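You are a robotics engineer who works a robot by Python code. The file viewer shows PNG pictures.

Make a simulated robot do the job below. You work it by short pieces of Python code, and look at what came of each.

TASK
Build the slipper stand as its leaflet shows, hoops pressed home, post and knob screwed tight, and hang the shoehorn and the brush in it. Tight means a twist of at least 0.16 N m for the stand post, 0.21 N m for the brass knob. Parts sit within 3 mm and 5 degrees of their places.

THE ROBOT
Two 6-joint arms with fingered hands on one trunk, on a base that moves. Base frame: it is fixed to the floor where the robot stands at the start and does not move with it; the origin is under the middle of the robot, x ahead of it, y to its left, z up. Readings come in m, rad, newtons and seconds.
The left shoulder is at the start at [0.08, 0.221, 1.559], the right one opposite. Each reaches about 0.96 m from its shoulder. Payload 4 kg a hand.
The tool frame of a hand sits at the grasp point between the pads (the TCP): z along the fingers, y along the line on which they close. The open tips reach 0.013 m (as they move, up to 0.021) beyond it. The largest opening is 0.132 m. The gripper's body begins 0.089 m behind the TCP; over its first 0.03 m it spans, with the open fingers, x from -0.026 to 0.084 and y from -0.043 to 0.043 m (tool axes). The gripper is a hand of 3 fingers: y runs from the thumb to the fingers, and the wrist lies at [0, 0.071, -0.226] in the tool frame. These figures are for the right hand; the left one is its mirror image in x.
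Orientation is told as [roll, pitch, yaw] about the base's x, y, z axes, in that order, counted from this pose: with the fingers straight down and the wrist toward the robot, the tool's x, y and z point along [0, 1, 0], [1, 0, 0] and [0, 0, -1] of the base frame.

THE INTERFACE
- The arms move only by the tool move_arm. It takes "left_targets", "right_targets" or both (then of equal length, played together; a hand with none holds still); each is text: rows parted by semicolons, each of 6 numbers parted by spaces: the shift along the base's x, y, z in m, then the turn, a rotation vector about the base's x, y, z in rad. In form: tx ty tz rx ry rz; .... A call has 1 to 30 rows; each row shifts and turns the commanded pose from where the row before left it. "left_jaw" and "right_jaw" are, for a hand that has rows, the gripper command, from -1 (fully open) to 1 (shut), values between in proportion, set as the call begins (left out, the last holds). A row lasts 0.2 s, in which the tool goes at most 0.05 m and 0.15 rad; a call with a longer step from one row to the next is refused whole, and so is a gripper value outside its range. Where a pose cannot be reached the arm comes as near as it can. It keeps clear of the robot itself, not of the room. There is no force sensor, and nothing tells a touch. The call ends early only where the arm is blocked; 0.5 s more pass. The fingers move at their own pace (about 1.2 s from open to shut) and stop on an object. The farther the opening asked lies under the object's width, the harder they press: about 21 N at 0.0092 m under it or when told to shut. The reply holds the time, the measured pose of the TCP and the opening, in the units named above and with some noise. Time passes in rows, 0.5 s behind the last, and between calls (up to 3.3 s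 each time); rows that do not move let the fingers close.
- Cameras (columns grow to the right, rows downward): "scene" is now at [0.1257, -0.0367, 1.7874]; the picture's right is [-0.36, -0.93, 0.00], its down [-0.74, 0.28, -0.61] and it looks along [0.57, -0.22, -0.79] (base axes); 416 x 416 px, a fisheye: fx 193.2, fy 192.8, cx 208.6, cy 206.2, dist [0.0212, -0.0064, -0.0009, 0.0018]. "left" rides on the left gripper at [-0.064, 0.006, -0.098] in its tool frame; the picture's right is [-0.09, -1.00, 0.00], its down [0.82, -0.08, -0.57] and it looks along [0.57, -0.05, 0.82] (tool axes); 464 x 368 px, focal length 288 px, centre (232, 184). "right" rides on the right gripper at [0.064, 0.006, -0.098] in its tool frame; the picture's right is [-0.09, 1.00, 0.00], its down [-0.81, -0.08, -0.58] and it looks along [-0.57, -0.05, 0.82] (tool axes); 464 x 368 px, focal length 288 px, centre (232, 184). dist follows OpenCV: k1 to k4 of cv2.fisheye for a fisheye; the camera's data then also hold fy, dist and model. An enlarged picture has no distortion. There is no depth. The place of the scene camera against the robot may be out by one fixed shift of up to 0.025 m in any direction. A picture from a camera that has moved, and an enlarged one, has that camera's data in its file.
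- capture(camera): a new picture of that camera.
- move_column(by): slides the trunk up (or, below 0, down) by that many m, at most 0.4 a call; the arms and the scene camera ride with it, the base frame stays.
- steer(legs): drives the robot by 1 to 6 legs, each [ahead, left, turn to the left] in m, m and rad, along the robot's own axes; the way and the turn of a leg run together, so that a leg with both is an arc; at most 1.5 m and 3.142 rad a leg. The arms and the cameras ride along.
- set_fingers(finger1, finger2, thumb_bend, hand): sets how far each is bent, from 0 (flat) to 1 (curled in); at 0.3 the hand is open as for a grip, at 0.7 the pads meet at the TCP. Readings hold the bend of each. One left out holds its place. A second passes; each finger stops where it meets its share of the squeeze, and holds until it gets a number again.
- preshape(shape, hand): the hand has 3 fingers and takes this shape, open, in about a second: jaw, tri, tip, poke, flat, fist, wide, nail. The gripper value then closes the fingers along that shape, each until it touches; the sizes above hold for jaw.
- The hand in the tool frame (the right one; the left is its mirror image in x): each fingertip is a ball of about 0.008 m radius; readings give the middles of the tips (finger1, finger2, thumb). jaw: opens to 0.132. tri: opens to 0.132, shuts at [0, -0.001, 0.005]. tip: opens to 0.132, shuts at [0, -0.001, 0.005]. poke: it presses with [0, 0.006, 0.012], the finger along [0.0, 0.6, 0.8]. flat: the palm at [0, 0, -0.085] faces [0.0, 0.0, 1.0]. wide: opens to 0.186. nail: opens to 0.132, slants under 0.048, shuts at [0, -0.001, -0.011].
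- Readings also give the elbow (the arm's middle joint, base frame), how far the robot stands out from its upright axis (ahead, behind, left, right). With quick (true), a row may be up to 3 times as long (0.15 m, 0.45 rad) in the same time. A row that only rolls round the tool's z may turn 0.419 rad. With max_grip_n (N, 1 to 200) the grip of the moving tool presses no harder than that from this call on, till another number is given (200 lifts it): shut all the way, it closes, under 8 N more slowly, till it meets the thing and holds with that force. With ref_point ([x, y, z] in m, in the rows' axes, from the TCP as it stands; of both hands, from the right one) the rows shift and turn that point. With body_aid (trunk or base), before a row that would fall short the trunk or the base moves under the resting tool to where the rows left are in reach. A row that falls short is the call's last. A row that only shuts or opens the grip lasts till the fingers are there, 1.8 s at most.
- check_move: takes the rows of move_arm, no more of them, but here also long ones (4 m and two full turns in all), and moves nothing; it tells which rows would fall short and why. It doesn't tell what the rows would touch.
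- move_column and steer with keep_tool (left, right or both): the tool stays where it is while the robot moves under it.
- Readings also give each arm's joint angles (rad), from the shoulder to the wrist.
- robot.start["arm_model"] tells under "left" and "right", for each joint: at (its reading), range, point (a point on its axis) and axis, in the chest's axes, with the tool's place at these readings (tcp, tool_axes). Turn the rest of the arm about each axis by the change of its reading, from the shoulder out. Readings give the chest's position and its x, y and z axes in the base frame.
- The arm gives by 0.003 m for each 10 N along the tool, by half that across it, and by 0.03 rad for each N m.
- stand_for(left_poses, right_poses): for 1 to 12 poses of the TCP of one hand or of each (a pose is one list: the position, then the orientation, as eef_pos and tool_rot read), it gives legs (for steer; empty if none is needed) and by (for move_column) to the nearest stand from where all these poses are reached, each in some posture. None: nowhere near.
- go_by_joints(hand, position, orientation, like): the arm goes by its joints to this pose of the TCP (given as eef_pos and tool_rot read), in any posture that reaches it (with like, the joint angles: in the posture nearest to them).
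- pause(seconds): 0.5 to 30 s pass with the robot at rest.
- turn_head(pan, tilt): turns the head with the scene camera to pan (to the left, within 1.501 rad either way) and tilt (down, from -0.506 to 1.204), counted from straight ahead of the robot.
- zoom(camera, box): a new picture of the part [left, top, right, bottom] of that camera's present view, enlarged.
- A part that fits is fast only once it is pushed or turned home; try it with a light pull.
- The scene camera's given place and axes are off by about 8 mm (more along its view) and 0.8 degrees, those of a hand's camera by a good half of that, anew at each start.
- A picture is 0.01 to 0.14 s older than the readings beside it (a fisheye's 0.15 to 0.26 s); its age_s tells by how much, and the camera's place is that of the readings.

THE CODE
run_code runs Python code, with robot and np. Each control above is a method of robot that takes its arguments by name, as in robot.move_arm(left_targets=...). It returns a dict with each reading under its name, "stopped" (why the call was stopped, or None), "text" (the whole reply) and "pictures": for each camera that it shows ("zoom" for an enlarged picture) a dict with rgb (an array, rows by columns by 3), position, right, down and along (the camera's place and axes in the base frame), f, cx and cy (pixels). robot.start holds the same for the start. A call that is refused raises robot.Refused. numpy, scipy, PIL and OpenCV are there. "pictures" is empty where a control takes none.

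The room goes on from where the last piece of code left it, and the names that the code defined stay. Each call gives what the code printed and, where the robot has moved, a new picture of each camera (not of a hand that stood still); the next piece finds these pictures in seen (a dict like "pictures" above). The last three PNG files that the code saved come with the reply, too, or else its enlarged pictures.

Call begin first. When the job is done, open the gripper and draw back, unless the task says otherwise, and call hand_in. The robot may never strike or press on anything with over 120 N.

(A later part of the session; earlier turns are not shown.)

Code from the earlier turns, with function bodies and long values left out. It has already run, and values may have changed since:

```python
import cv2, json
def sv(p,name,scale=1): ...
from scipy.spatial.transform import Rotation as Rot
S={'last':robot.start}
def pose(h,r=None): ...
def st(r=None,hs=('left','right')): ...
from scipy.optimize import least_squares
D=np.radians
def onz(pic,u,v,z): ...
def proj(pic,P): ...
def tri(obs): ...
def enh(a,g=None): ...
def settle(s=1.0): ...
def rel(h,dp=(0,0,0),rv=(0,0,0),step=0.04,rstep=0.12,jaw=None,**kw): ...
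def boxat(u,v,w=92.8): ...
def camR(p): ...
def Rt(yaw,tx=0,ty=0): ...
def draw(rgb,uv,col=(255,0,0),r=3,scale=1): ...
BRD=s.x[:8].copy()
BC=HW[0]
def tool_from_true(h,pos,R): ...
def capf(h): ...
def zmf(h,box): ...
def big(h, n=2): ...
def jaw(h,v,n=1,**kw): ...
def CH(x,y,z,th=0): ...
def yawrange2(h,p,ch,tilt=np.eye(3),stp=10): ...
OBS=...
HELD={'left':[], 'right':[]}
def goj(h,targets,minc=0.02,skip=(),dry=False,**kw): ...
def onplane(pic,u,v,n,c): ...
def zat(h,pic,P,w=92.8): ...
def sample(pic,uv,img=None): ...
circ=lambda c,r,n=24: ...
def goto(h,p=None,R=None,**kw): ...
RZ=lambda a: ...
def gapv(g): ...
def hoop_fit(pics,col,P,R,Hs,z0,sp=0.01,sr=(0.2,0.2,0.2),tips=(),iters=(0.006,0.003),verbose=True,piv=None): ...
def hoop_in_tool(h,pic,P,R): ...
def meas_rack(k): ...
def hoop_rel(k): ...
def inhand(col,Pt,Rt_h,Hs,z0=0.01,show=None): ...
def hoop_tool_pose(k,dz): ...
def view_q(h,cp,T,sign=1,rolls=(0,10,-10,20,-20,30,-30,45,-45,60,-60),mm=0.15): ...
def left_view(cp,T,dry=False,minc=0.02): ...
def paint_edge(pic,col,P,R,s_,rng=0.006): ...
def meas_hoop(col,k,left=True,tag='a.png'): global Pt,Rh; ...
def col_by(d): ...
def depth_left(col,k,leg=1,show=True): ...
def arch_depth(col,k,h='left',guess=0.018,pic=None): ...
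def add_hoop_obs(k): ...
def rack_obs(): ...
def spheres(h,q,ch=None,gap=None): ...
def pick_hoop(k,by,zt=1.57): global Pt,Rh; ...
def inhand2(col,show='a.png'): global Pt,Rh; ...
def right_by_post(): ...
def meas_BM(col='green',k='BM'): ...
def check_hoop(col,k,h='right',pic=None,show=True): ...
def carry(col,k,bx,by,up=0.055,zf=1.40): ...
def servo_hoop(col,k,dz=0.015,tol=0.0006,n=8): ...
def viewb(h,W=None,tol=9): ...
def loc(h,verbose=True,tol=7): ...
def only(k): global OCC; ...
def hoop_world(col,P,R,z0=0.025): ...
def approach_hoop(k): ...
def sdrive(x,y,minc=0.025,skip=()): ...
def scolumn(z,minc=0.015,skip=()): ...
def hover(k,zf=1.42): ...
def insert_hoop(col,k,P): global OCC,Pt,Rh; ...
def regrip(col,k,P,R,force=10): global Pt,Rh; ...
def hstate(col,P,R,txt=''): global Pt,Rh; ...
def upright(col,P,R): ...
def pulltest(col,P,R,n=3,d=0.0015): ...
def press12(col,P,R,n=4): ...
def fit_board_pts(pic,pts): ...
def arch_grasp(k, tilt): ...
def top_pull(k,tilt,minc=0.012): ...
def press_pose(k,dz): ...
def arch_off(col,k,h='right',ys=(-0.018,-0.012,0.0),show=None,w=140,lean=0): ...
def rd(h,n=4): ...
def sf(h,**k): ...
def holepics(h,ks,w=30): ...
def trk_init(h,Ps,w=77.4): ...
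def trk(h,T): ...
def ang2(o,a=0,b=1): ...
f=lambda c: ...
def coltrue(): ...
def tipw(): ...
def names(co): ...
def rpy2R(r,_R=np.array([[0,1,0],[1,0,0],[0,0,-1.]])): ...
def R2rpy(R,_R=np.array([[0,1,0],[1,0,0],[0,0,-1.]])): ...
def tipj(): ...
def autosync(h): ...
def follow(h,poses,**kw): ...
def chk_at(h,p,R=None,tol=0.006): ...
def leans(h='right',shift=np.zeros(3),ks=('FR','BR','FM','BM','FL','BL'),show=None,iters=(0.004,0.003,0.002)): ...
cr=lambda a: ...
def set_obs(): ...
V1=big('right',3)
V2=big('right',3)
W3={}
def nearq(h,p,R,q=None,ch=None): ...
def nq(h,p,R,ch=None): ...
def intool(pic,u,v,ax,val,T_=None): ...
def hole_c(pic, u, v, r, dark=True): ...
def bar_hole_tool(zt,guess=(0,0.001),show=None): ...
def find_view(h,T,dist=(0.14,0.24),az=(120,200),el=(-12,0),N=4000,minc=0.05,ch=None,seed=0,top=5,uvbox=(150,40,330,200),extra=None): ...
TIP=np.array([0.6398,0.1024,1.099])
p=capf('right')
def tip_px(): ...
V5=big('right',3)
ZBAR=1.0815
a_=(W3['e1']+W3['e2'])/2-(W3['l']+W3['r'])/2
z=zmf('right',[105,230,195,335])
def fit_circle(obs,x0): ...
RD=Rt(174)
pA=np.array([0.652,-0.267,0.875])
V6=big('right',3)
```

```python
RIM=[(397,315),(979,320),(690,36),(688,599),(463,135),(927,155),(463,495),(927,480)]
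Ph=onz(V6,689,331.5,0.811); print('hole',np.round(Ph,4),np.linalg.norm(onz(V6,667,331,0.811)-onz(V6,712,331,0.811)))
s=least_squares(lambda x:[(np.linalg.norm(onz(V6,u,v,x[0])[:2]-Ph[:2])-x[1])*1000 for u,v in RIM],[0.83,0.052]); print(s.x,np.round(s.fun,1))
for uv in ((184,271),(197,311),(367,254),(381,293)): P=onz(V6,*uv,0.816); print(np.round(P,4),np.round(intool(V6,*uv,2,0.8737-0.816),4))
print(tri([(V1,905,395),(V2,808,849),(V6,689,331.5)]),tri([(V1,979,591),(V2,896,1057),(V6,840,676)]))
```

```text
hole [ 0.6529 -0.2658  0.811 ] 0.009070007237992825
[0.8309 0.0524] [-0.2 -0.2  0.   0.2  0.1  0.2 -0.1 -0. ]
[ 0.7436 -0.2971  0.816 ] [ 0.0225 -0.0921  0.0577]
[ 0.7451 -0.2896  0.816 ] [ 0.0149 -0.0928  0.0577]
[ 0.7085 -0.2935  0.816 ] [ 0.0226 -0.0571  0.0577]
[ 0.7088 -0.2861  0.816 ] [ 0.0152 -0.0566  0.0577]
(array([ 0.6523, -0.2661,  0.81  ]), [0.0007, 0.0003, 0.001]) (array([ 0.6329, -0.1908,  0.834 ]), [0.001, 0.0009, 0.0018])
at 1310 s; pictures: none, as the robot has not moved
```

```python
print(np.round(intool(V6,689,331.5,2,0.8737-0.811),4))
col_by(-0.030); col_by(-0.0135); st()
jaw('right',gapv(0.114),max_grip_n=8); r=jaw('right',1.0,max_grip_n=8); settle(0.5); st(); print(S['last']['right_fingertips'])
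sv(enh(big('right',2)['rgb']),'a.png',1)
col_by(0.012); st(); V7=big('right',2); sv(enh(V7['rgb']),'b.png',1)
```

```text
[0.0009 0.0007 0.0627]
left [0.7688, 0.1521, 1.3602] [-0.956, 0.917, 2.475] gap 0.132 q [0.309, 0.695, 0.0, 2.119, 0.311, -1.011, 2.501]
right [0.6528, -0.2665, 0.8289] [0.003, 0.001, 3.034] gap 0.1317 q [-0.449, 0.311, 0.0, 1.559, -0.365, -1.265, -2.59]
t 1312.7 stopped None base [0.0607, -0.2486, -0.002] chest [0.0624, -0.2473, 1.3386]
left [0.7673, 0.1533, 1.3599] [-0.956, 0.917, 2.475] gap 0.132 q [0.311, 0.693, 0.0, 2.121, 0.312, -1.011, 2.501]
right [0.6528, -0.2665, 0.8288] [0.003, 0.001, 3.034] gap 0.0931 q [-0.449, 0.311, 0.0, 1.559, -0.365, -1.265, -2.59]
t 1316.2 stopped None base [0.0607, -0.2486, -0.002] chest [0.0624, -0.2473, 1.3386]
[[0.0122, 0.0534, 0.0056], [-0.0114, 0.0543, 0.005], [-0.0003, -0.0548, 0.0035]]
left [0.7684, 0.154, 1.3722] [-0.956, 0.917, 2.475] gap 0.132 q [0.311, 0.703, 0.0, 2.119, 0.311, -1.018, 2.503]
right [0.6531, -0.2657, 0.8421] [0.003, 0.001, 3.034] gap 0.0931 q [-0.449, 0.312, 0.0, 1.567, -0.363, -1.274, -2.595]
t 1317.6 stopped None base [0.0607, -0.2486, -0.002] chest [0.0622, -0.2485, 1.3467]
at 1318 s; pictures: scene, right, left, a.png, b.png
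```

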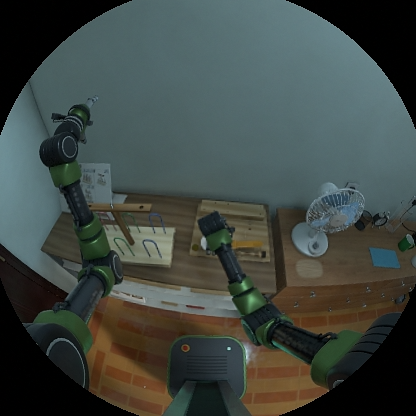

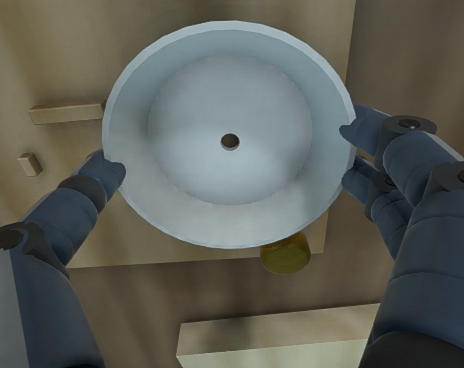

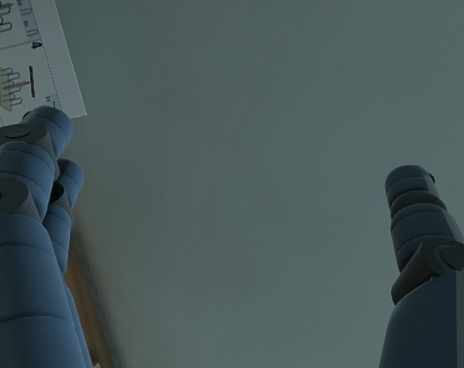

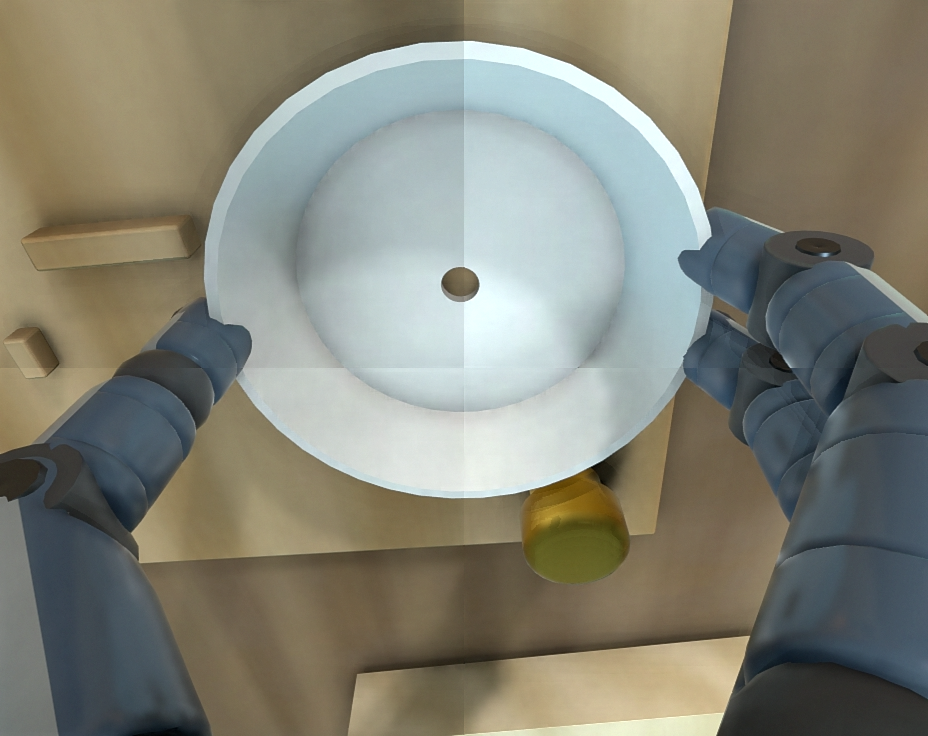

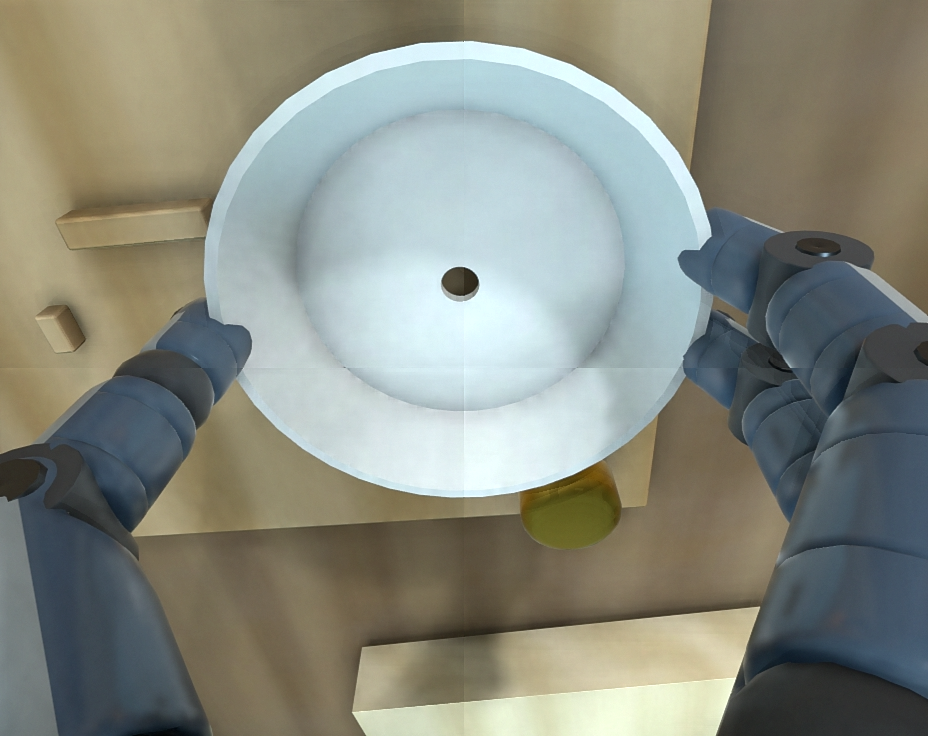

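```python
def dish_fit(x0=None,show=None):
    b=big('right',2); T_=tool_from_true('right',b['position'],camR(b)); x=np.array([0.001,0.0005,0.018,0,0]) if x0 is None else np.array(x0)
    g=cv2.GaussianBlur(b['rgb'].astype(np.float32),(0,0),0.8)
    def frame(x): return T_[0]+T_[1]@x[:3],T_[1]@Rot.from_rotvec([x[3],x[4],0]).as_matrix()
    for it in range(2):
        c,R_=frame(x); data=[]
        for (r_,h_,w_,ts) in ((0.0524,-0.020,0.002,np.r_[np.linspace(-60,60,25),np.linspace(125,235,20)]),(0.00455,0,0.0012,np.linspace(-100,100,16))):
            for t in ts:
                e=R_@np.array([np.cos(D(t)),np.sin(D(t)),0]); rr=np.linspace(r_-w_,r_+w_,41); uv=proj(b,c+R_[:,2]*h_+rr[:,None]*e); a=sample(b,uv,g); gr=np.linalg.norm(np.gradient(a,axis=0),axis=1); i=gr.argmax()
                if 2<i<38 and gr[i]>2: data.append((r_,h_,uv[i]))
        def res(x):
            c,R_=frame(x); n=R_[:,2]; return np.array([np.linalg.norm(onplane(b,*uv,n,n@c+h_)-(c+n*h_))-r_ for r_,h_,uv in data])*1000/0.15
        s=least_squares(res,x,x_scale=1e-3,loss='soft_l1'); x=s.x
    print('dish n',len(data),'hole',np.round(x[:3]*1000,2),'tilt deg',np.round(np.degrees(x[3:]),2),'res',round(np.median(np.abs(s.fun))*0.15,2))
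    if show: sv(draw(enh(b['rgb']),[d[2] for d in data],r=1.5),show,1)
    return x
XD=dish_fit()
HELD['right']=[((0.03*np.cos(t),0.03*np.sin(t),0.003),0.024) for t in np.linspace(0,2*np.pi,8,endpoint=False)]
col_by(0.05); print(scolumn(1.582)); p_=pose('right')[0]
pA=np.array([0.655,-0.245,1.165]); RA=Rt(179.5); print(goj('right',[(p_+[0,0,0.06],Rt(176)),(pA,RA)])); settle(0.5); chk_at('right',pA,RA)
XD=dish_fit(XD)
print(sdrive(0.04,0.09)); st(); XD=dish_fit(XD,'a.png')
```

```text
dish n 61 hole [ 1.05  1.24 20.31] tilt deg [-0.43  0.05] res 0.06
sim {'r:tray': 0.044, 'r:table': 0.081, 'r:rack': 0.121, 'r:board': 0.137}
True
right 5 rows {'bar': 0.156, 'hoopBR': 0.203, 'hoopFR': 0.212, 'wall': 0.226} [-0.47  0.41  1.69 -0.3  -1.46 -2.74]
True
dish n 60 hole [ 1.07  1.2  20.23] tilt deg [-0.37  0.13] res 0.1
sim {'r:post': 0.038, 'r:bar': 0.055, 'l:lwall': 0.144, 'r:hoopBR': 0.166}
True
left [0.7502, 0.4958, 1.6044] [-0.956, 0.916, 2.473] gap 0.132 q [0.309, 0.7, 0.0, 2.121, 0.309, -1.016, 2.503]
right [0.6383, 0.0954, 1.1625] [-0.001, 0.0, 3.129] gap 0.0928 q [-0.466, 0.401, 0.0, 1.7, -0.297, -1.459, -2.735]
t 1328.3 stopped None base [0.041, 0.0993, -0.006] chest [0.0448, 0.0982, 1.5787]
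dish n 61 hole [ 1.1   1.22 20.15] tilt deg [-0.38  0.17] res 0.1
at 1328 s; pictures: scene, right, left, a.png
```

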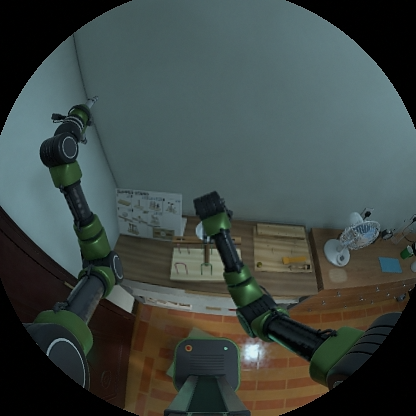

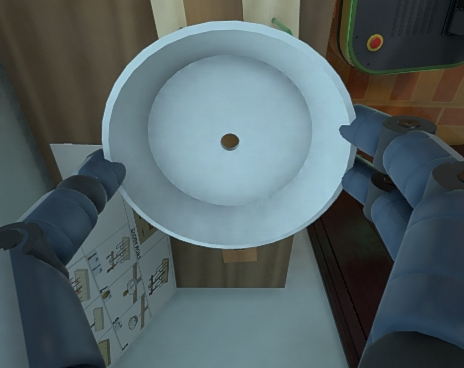

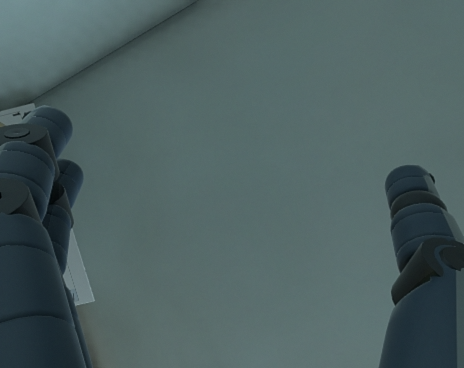

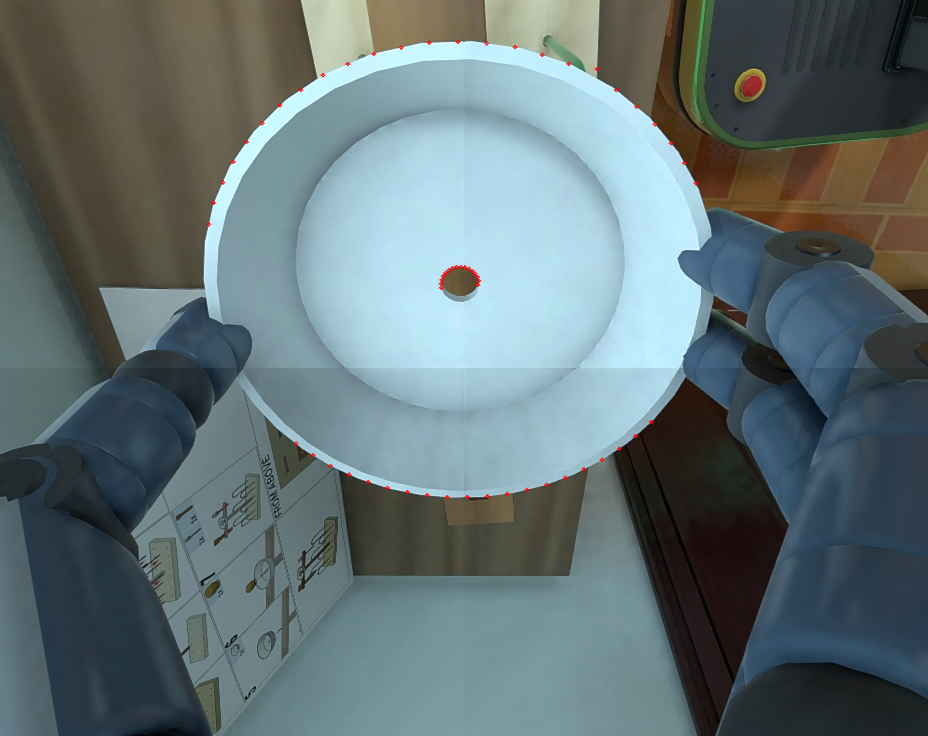

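```python
RA=Rt(179.5); hw=RA@XD[:3]; pA=np.array([TIP[0]-hw[0],TIP[1]-hw[1]-0.0075,1.1625]); goto('right',pA,RA,step=0.005); settle(0.7); chk_at('right',pA,RA)
col_by(-(pose('right')[0][2]-1.133)); st()
def sight(name='a.png',w=78):
    global z
    z=zmf('right',boxat(230,142,w)); sv(draw(enh(z['rgb']),proj(z,np.r_[circ(TIP,0.0029,16)]),r=1),name,2); print(np.round(proj(z,TIP)*2,1))
sight()
```

```text
left [0.7504, 0.4961, 1.5757] [-0.956, 0.916, 2.473] gap 0.132 q [0.309, 0.7, 0.0, 2.121, 0.309, -1.016, 2.503]
right [0.6398, 0.0952, 1.1324] [-0.001, 0.0, 3.129] gap 0.0928 q [-0.464, 0.407, 0.0, 1.689, -0.295, -1.456, -2.735]
t 1331.3 stopped None base [0.041, 0.0993, -0.006] chest [0.0454, 0.0982, 1.5514]
[476.3 372.9]
at 1331 s; pictures: scene, right, left, a.png
```

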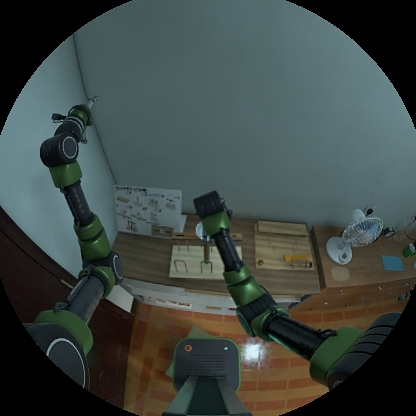

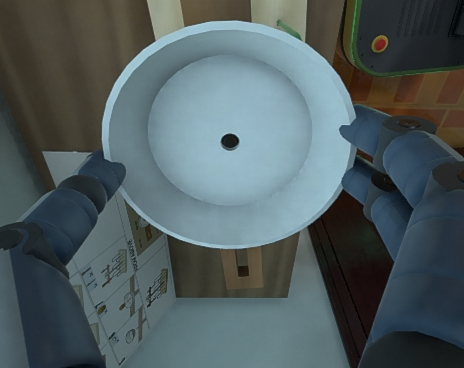

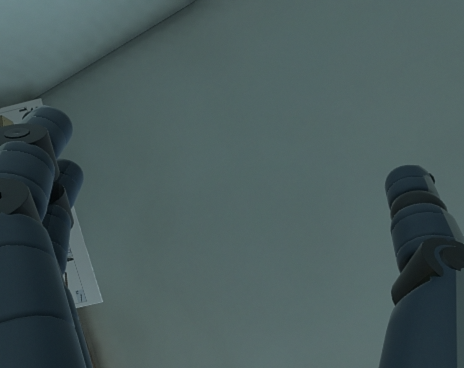

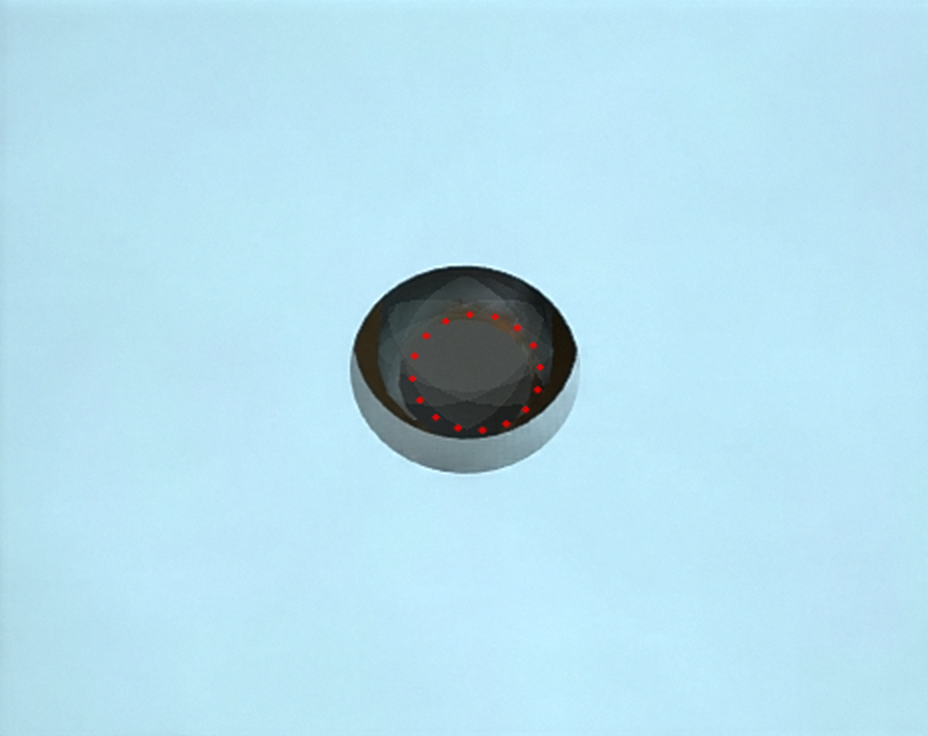

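```python
Pt_=onz(z,466/2,376/2,1.099); T_=tool_from_true('right',z['position'],camR(z)); Ph=T_[0]+T_[1]@intool(z,464/2,369/2,2,0.019); d_=Pt_-Ph; print(np.round(d_*1000,2))
p_before=pose('right')[0]
rel('right',[d_[0],d_[1],0],step=0.005); settle(0.8); print('moved',np.round((pose('right')[0]-p_before)*1000,1))
p0=pose('right')[0]; tot=0; ims=[]
for d in (0.006,0.003,0.003,0.003):
    col_by(-d); tot+=d; e=pose('right')[0]-p0; print('col',round(-tot*1000,1),'tcp',np.round(e*1000,1),S['last']['right_finger_gap']); ims.append(enh(zmf('right',boxat(230,142,78))['rgb'])[84:284,112:352])
    if e[2]+tot>0.002: break
sv(np.hstack(ims),'a.png',1.5)
```

```text
[  0.79   8.07 -15.62]
moved [ 1.3 10.8 -0.4]
col -6.0 tcp [-0.2 -1.2 -5.3] 0.0928
col -9.0 tcp [-0.1 -1.3 -8.2] 0.0928
col -12.0 tcp [ -0.5  -1.6 -10.3] 0.0928
col -15.0 tcp [  0.8  -1.8 -14. ] 0.0927
at 1338 s; pictures: scene, right, left, a.png
```

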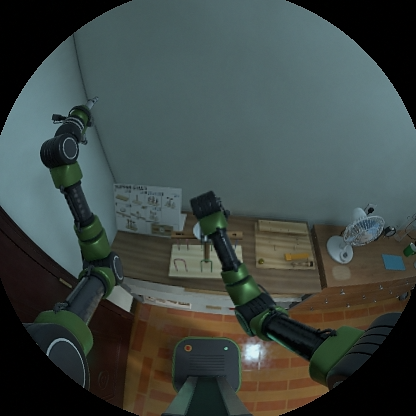

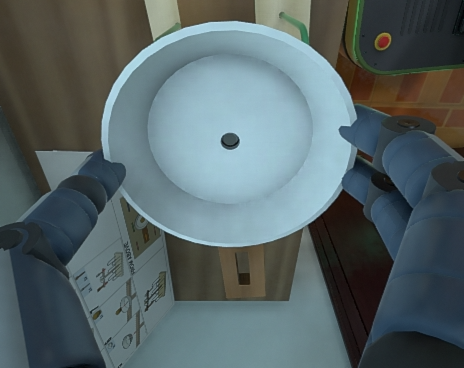

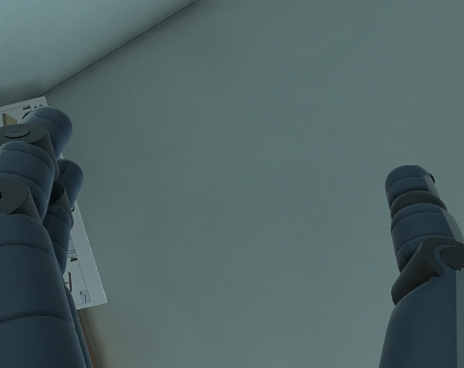

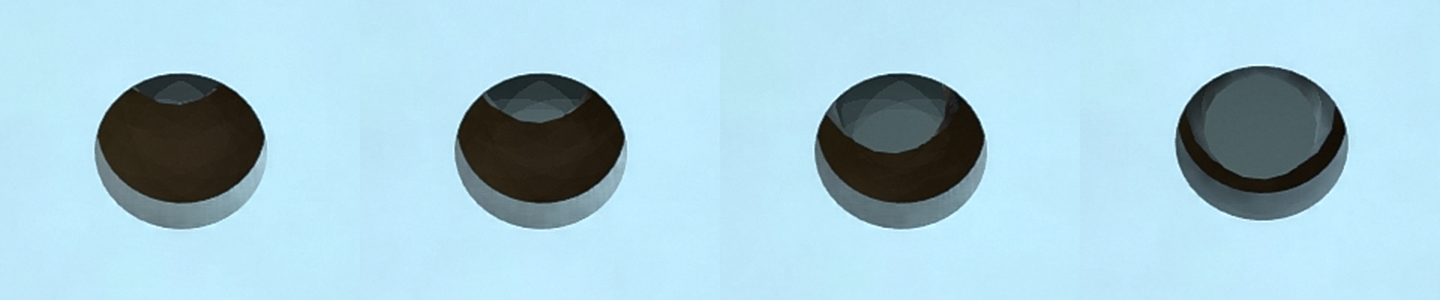

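```python
dish_fit(XD); rel('right',[0,-0.0012,0]); settle(0.8); dish_fit(XD); print(np.round((pose('right')[0]-p0)*1000,1))
p0=pose('right')[0]; tot=0; ims=[enh(zmf('right',boxat(230,142,78))['rgb'])[84:324,112:352]]
for d in (0.002,0.003,0.004):
    col_by(-d); tot+=d; e=pose('right')[0]-p0; print('col',round(-tot*1000,1),'tcp',np.round(e*1000,1),S['last']['right_finger_gap']); ims.append(enh(zmf('right',boxat(230,142,78))['rgb'])[84:324,112:352]); x_=dish_fit(XD)
    if e[2]+tot>0.002 or abs(x_[4])>0.04: break
sv(np.hstack(ims),'a.png',1.5)
```

```text
dish n 61 hole [ 1.71  1.32 19.89] tilt deg [-0.6   1.86] res 0.07
dish n 61 hole [ 1.56  1.5  19.61] tilt deg [-0.94  1.58] res 0.1
[ -0.5  -1.7 -12.9]
col -2.0 tcp [ 1.1 -0.5 -3.6] 0.0913
dish n 53 hole [ 1.14  2.26 18.12] tilt deg [-2.89  0.16] res 0.11
col -5.0 tcp [ 1.  -0.4 -5.3] 0.0909
dish n 53 hole [ 1.38  2.29 17.58] tilt deg [-2.95  1.04] res 0.14
col -9.0 tcp [  1.3  -0.8 -10.5] 0.0911
dish n 61 hole [ 1.49  2.56 16.72] tilt deg [-3.84  1.15] res 0.08
at 1343 s; pictures: scene, right, left, a.png
```

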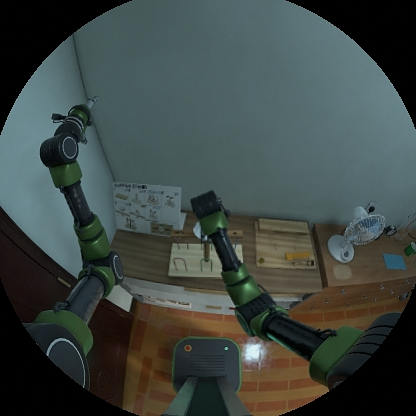

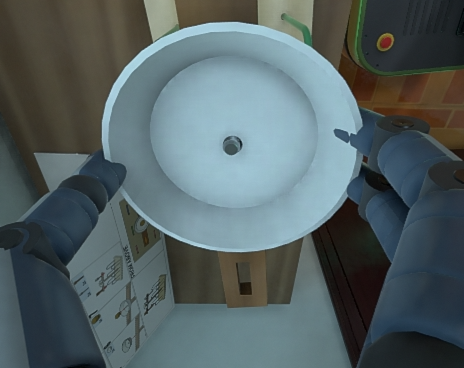

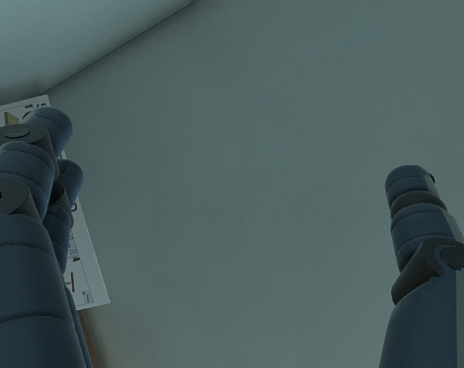

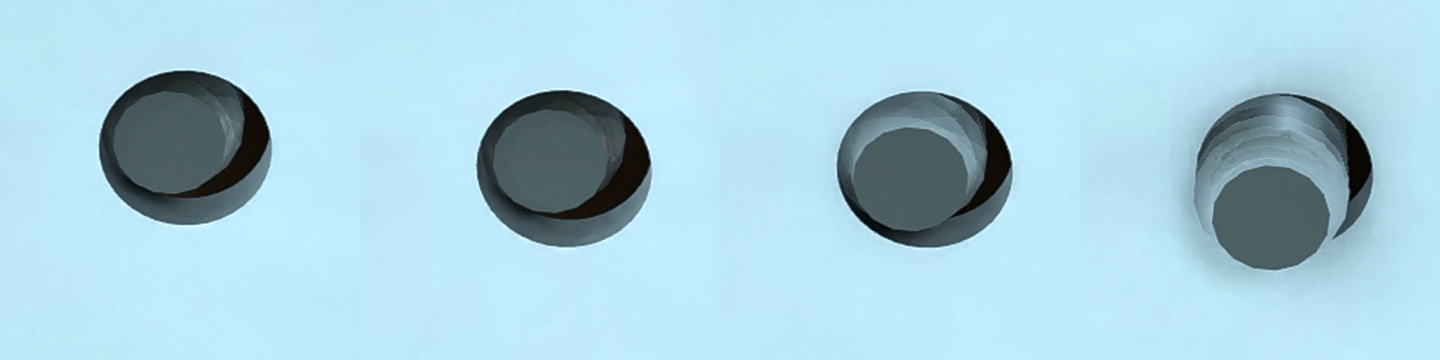

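```python
XD=x_; rel('right',[0.0012,0,0]); settle(0.8); XD=dish_fit(XD); print(np.round((pose('right')[0]-p0)*1000,1))
p0=pose('right')[0]; tot=0; ims=[enh(zmf('right',boxat(230,152,90))['rgb'])[64:344,112:352]]
for d in (0.003,0.003,0.002,0.002):
    col_by(-d); tot+=d; e=pose('right')[0]-p0; print('col',round(-tot*1000,1),'tcp',np.round(e*1000,1),round(pose('right')[0][2],4),S['last']['right_finger_gap']); ims.append(enh(zmf('right',boxat(230,152,90))['rgb'])[64:344,112:352]); XD=dish_fit(XD)
    if e[2]+tot>0.002 or abs(XD[4])>0.06 or abs(XD[3])>0.1: break
sv(np.hstack(ims),'a.png',1.2)
```

```text
dish n 61 hole [ 1.54  3.08 16.55] tilt deg [-4.14  1.32] res 0.06
[  1.3  -0.4 -10.2]
col -3.0 tcp [-0.1  0.  -3.2] 1.1057 0.0912
dish n 61 hole [ 1.52  3.04 16.65] tilt deg [-4.07  1.3 ] res 0.08
col -6.0 tcp [ 0.1 -0.1 -6.7] 1.1022 0.0911
dish n 61 hole [ 1.48  3.07 16.54] tilt deg [-4.17  1.15] res 0.09
col -8.0 tcp [-0.1 -0.2 -6.9] 1.102 0.091
dish n 61 hole [ 1.44  3.42 15.85] tilt deg [-4.77  0.57] res 0.09
col -10.0 tcp [ 1.5 -0.1 -9.1] 1.0998 0.0901
dish n 46 hole [ 1.63  3.6  13.95] tilt deg [-3.87  0.72] res 0.08
at 1349 s; pictures: scene, right, left, a.png
```

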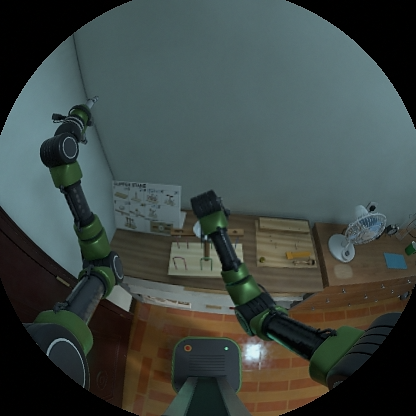

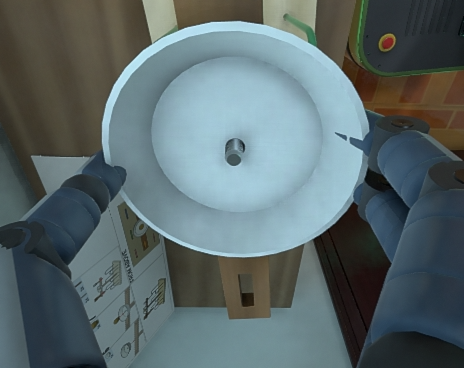

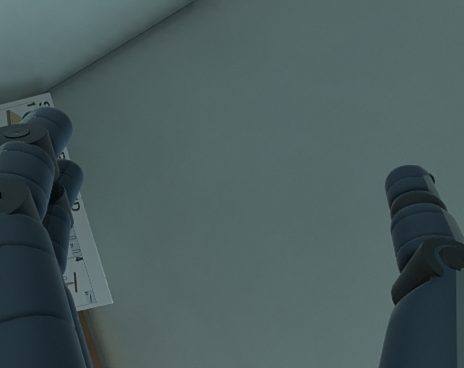

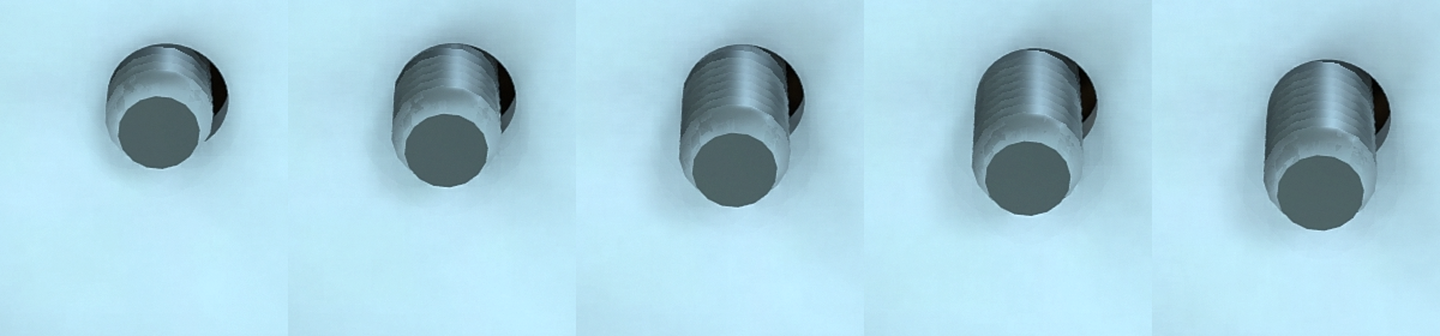

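```python
jaw('right',gapv(0.098)); settle(0.5); x_=dish_fit([XD[0],XD[1],XD[2]+0.001,-0.02,0.0]); jaw('right',gapv(0.11)); settle(0.5); x_=dish_fit([x_[0],x_[1],x_[2],0,0]); jaw('right',-1.0); HELD['right']=[]
print(pose('right')[0]); x_=dish_fit(x_)
print(scolumn(1.582,skip=('post','bar'))); rel('right',[0,-0.03,0.03],step=0.02); settle(0.7); st()
V5=big('right',3); sv(enh(V5['rgb']),'a.png',1)
```

```text
dish n 61 hole [ 1.67  2.15 14.2 ] tilt deg [-0.16  0.32] res 0.07
dish n 61 hole [ 1.62  2.32 14.37] tilt deg [-0.02  0.2 ] res 0.09
[0.6423 0.103  1.0985]
dish n 61 hole [ 1.63  2.28 14.33] tilt deg [-0.03  0.24] res 0.08
sim {'r:hoopFM': 0.131, 'r:hoopBM': 0.132, 'l:lwall': 0.138, 'r:leaf': 0.15}
True
left [0.7514, 0.494, 1.6061] [-0.956, 0.916, 2.474] gap 0.132 q [0.309, 0.7, 0.0, 2.121, 0.309, -1.018, 2.505]
right [0.642, 0.074, 1.1952] [-0.001, 0.0, 3.129] gap 0.1322 q [-0.422, 0.426, 0.0, 1.761, -0.269, -1.532, -2.794]
t 1356.5 stopped None base [0.041, 0.0993, -0.006] chest [0.0452, 0.0967, 1.5789]
at 1357 s; pictures: scene, right, left, a.png
```

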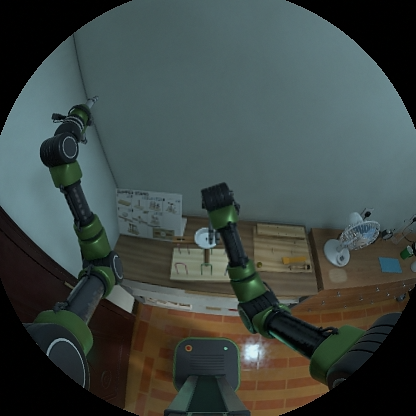

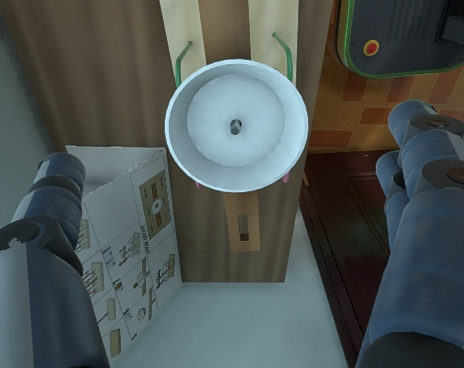

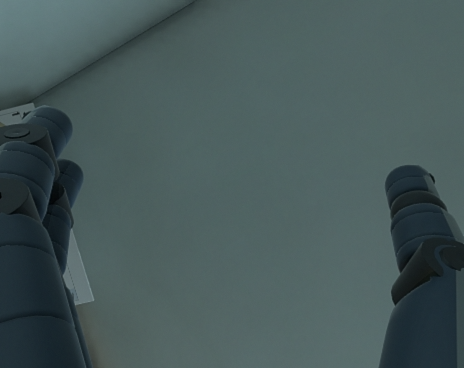

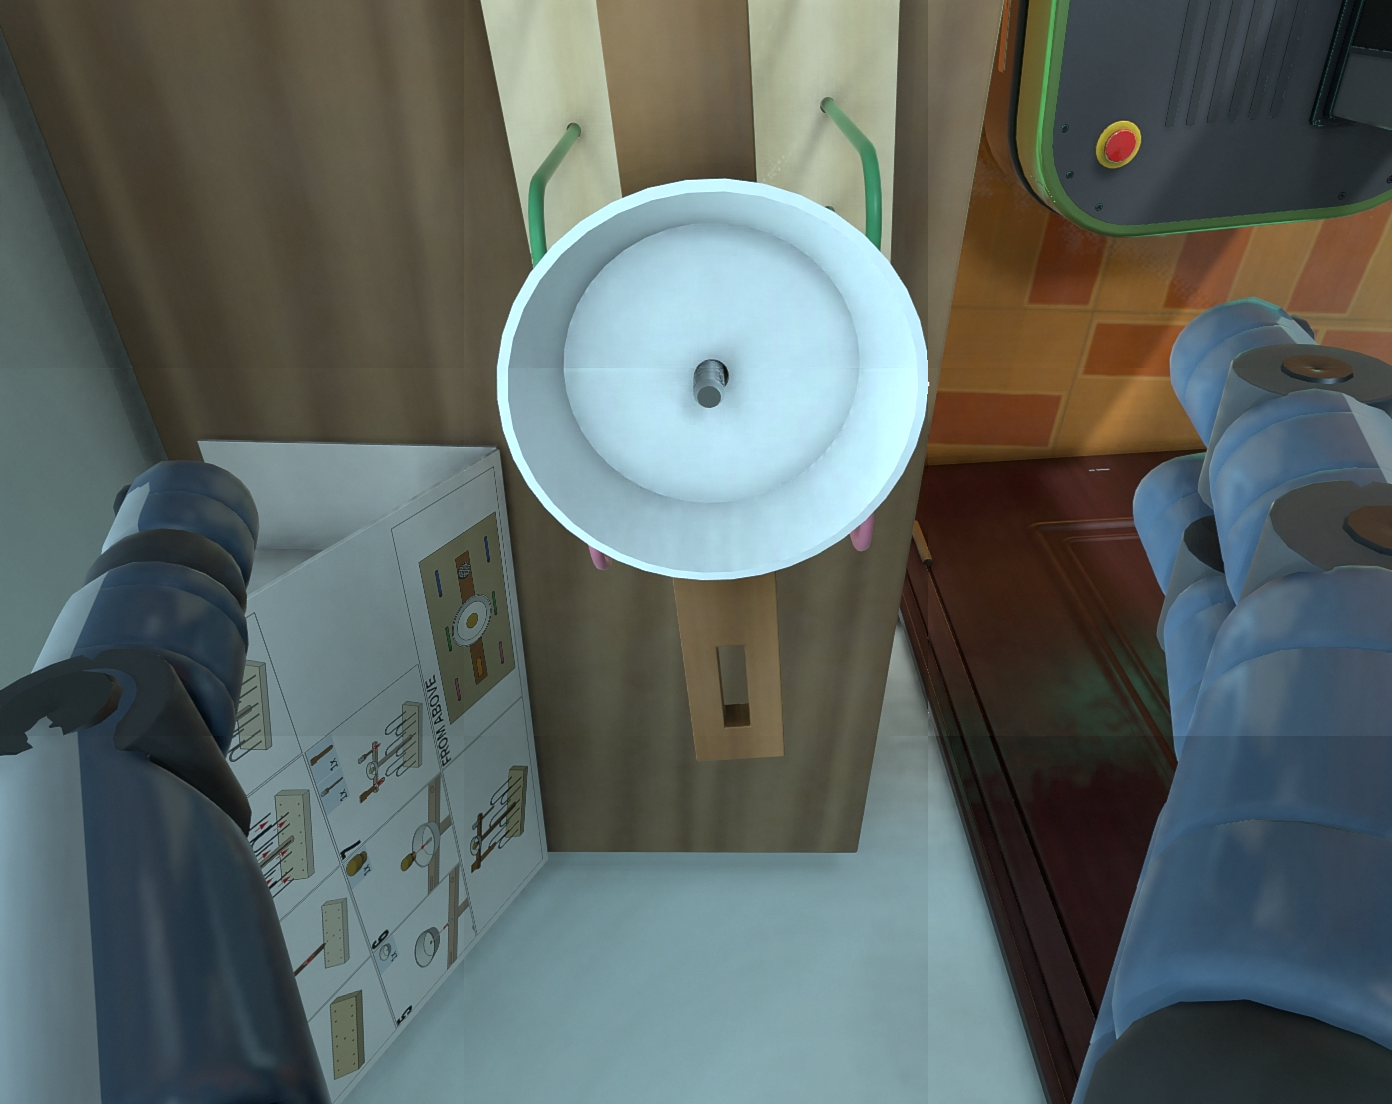

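```python
OBS['dish']=([BC[0]-0.053,BC[1]-0.053,1.08],[BC[0]+0.053,BC[1]+0.053,1.106],False)
PK=np.array([0.640,0.1024,1.112])
print(' '*22+''.join(str(i%10) for i in range(36)))
for h in ('right','left'):
  for bx in (-0.08,-0.04,0.0,0.04):
    for by in ((0.1,0.2,0.3,0.4) if h=='right' else (0.1,0.0,-0.1)):
        print('%5s %5.2f %5.2f    '%(h,bx,by),yawrange2(h,PK,CH(bx,by,1.582)))
print(sdrive(0.06,-0.22),scolumn(1.38)); st()
```

```text
012345678901234567890123456789012345
right -0.08  0.10     ............--------.++++++++.......
right -0.08  0.20     .........----------.++++++++++......
right -0.08  0.30     .......-----------..+++++++++++.....
right -0.08  0.40     ......-----------..++++++++++.......
right -0.04  0.10     .........-----------.+++++++++++....
right -0.04  0.20     ........-----------..++++++++++.....
right -0.04  0.30     ........----------..++++++++++......
right -0.04  0.40     ......-----------..++++++++++.......
right  0.00  0.10     .........-----------..++++++++++....
right  0.00  0.20     .........----------..+++++++++......
right  0.00  0.30     .........---------..+++++++++.......
right  0.00  0.40     ........---------..+++++++++........
right  0.04  0.10     ...........---------..+++++++++.....
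right  0.04  0.20     ..........---------..++++++++.......
right  0.04  0.30     .........---------..++++++++........
right  0.04  0.40     ........---------..++++++++.........
 left -0.08  0.10     ........++++++++.--------...........
 left -0.08  0.00     .......++++++++++.----------........
 left -0.08 -0.10     ......+++++++++++..-----------......
 left -0.04  0.10     ....++++++++++++.------------.......
 left -0.04  0.00     ......++++++++++..-----------.......
 left -0.04 -0.10     .......++++++++++..----------.......
 left  0.00  0.10     .....++++++++++..----------.........
 left  0.00  0.00     .......+++++++++..----------........
 left  0.00 -0.10     ........+++++++++..---------........
 left  0.04  0.10     ......+++++++++..---------..........
 left  0.04  0.00     ........++++++++..---------.........
 left  0.04 -0.10     .........++++++++..---------........
sim {'r:dish': 0.078, 'r:post': 0.099, 'r:bar': 0.107, 'l:lwall': 0.152}
sim {'l:dish': 0.121, 'r:bar': 0.14, 'r:tray': 0.144, 'l:bar': 0.156}
True True
left [0.7721, 0.1589, 1.4045] [-0.956, 0.916, 2.465] gap 0.132 q [0.307, 0.7, 0.0, 2.119, 0.309, -1.014, 2.503]
right [0.6588, -0.2607, 0.9932] [-0.001, 0.001, 3.12] gap 0.1322 q [-0.424, 0.424, 0.0, 1.759, -0.269, -1.531, -2.793]
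t 1363.4 stopped None base [0.0586, -0.2328, -0.012] chest [0.0604, -0.233, 1.3812]
at 1363 s; pictures: scene, right, left
```

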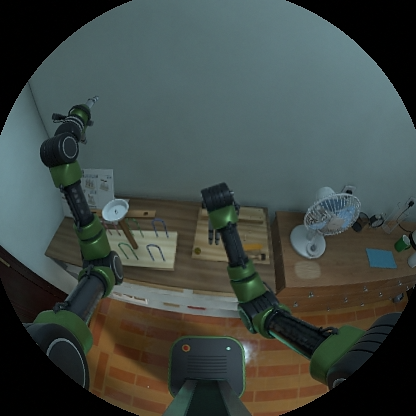

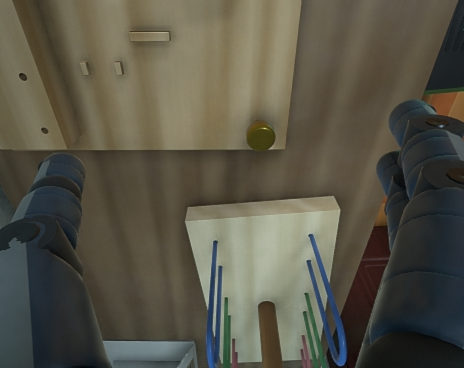

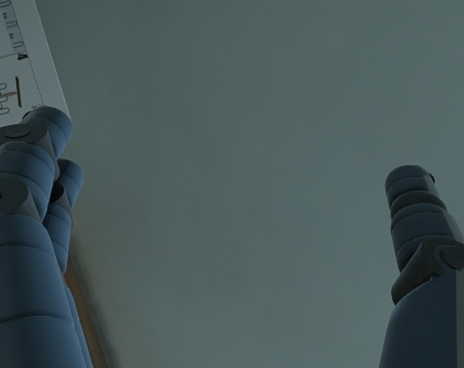

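```python
pA=np.array([0.645,-0.30,0.875]); RA=Rt(174,15,0); print(goj('right',[(pA,RA)])); settle(0.7); chk_at('right',pA,RA)
KN=np.array([0.6329,-0.191,0.808]); p=capf('right'); K1=zat('right',p,KN+[0,0,0.013],78); print(p['position'])
sv(enh(K1['rgb']),'a.png',2)
```

```text
right 5 rows {'tray': 0.019, 'table': 0.056, 'rack': 0.092, 'bar': 0.164} [-0.24  0.22  1.67 -0.01 -1.18 -2.71]
NOT MOVED
False
Traceback (most recent call last):
  File "code212", line 1, in <module>
    pA=np.array([0.645,-0.30,0.875]); RA=Rt(174,15,0); print(goj('right',[(pA,RA)])); settle(0.7); chk_at('right',pA,RA)
                                                                                                   ~~~~~~^^^^^^^^^^^^^^^
  File "code169", line 9, in chk_at
    if e>tol or a>0.03 or np.linalg.norm(pj-pm)>0.008: raise RuntimeError('%s not at target: %s vs %s, angle %.3f'%(h,pm,np.round(p,4),a))
                                                       ^^^^^^^^^^^^^^^^^^^^^^^^^^^^^^^^^^^^^^^^^^^^^^^^^^^^^^^^^^^^^^^^^^^^^^^^^^^^^^^^^^^
RuntimeError: right not at target: [ 0.6589 -0.2607  0.9932] vs [ 0.645 -0.3    0.875], angle 0.274
at 1364 s; pictures: scene
```

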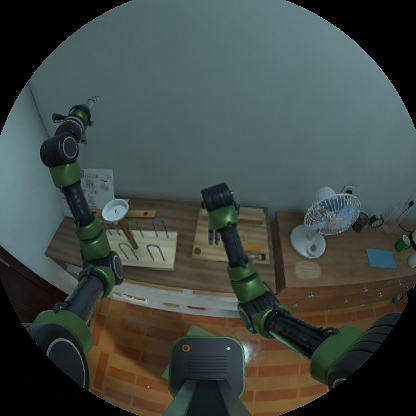

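```python
pA=np.array([0.645,-0.30,0.88]); RA=Rt(174,15,0); print(goj('right',[(pA,RA)])); settle(0.7); chk_at('right',pA,RA)
KN=np.array([0.6329,-0.191,0.808]); p=capf('right'); K1=zat('right',p,KN+[0,0,0.013],78); print(p['position'])
sv(enh(K1['rgb']),'a.png',2)
```

```text
right 5 rows {'tray': 0.024, 'table': 0.061, 'rack': 0.093, 'bar': 0.164} [-0.24  0.22  1.69 -0.01 -1.19 -2.71]
True
[ 0.6307 -0.386   0.9647]
at 1366 s; pictures: scene, right, a.png
```

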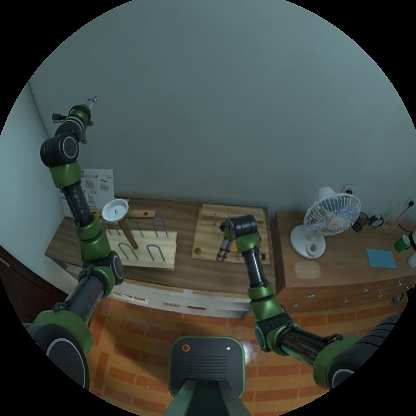

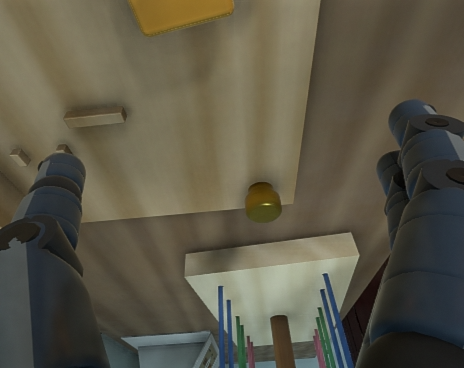

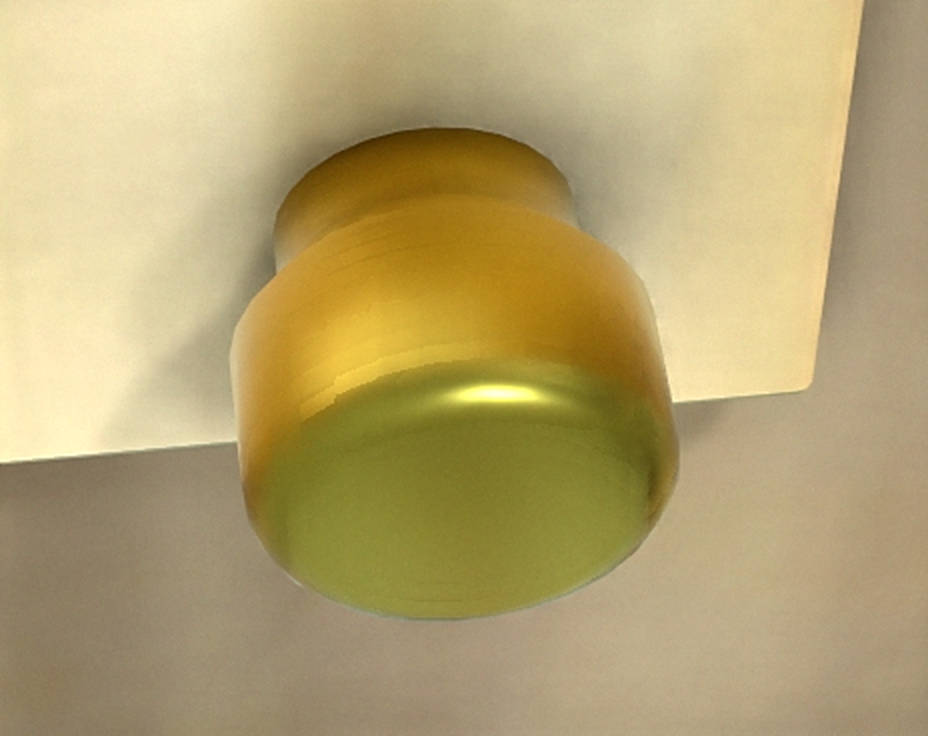

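```python
foot=np.array([(274,232),(290,190),(330,155),(380,134),(440,127),(500,135),(545,158),(571,192)])/2
low=np.array([(231,355),(238,322),(252,298),(625,258),(645,287),(655,315)])/2
up=np.array([(243,505),(252,530),(679,455),(676,480),(664,510)])/2
top=np.array([(300,584),(360,611),(430,620),(500,614),(570,591),(622,560)])/2
def res(x):
    out=[]
    for pts,z_,r_ in ((foot,0.808,x[2]),(low,x[3],x[4]),(up,x[5],x[4]),(top,x[6],x[7])):
        out+=[(np.linalg.norm(onz(K1,u,v,z_)[:2]-x[:2])-r_)*1000 for u,v in pts]
    return np.r_[out,(x[7]-0.013)*100]
s=least_squares(res,[0.633,-0.191,0.011,0.819,0.015,0.832,0.834,0.013]); x_=s.x; print(np.round(x_,4),np.round(s.fun,2))
KN=np.array([x_[0],x_[1],0.808]); KP=[(0,x_[2]),(x_[3]-0.808,x_[4]),(x_[5]-0.808,x_[4]),(x_[6]-0.808,x_[7])]; print(np.round(KP,4))
sv(draw(enh(K1['rgb']),proj(K1,np.vstack([circ(KN+[0,0,h_],r_,40) for h_,r_ in KP])),r=0.7),'a.png',2)
```

```text
[ 0.6336 -0.1918  0.0109  0.819   0.0149  0.831   0.8331  0.0135] [-0.02  0.01  0.07  0.1  -0.07 -0.08 -0.09  0.07 -0.1  -0.04  0.    0.08  0.    0.18  0.03 -0.08 -0.09 -0.09  0.1   0.08  0.05  0.04  0.06 -0.13 -0.09  0.05]
[[0.     0.0109]
 [0.011  0.0149]
 [0.023  0.0149]
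 [0.0251 0.0135]]
at 1366 s; pictures: a.png
```

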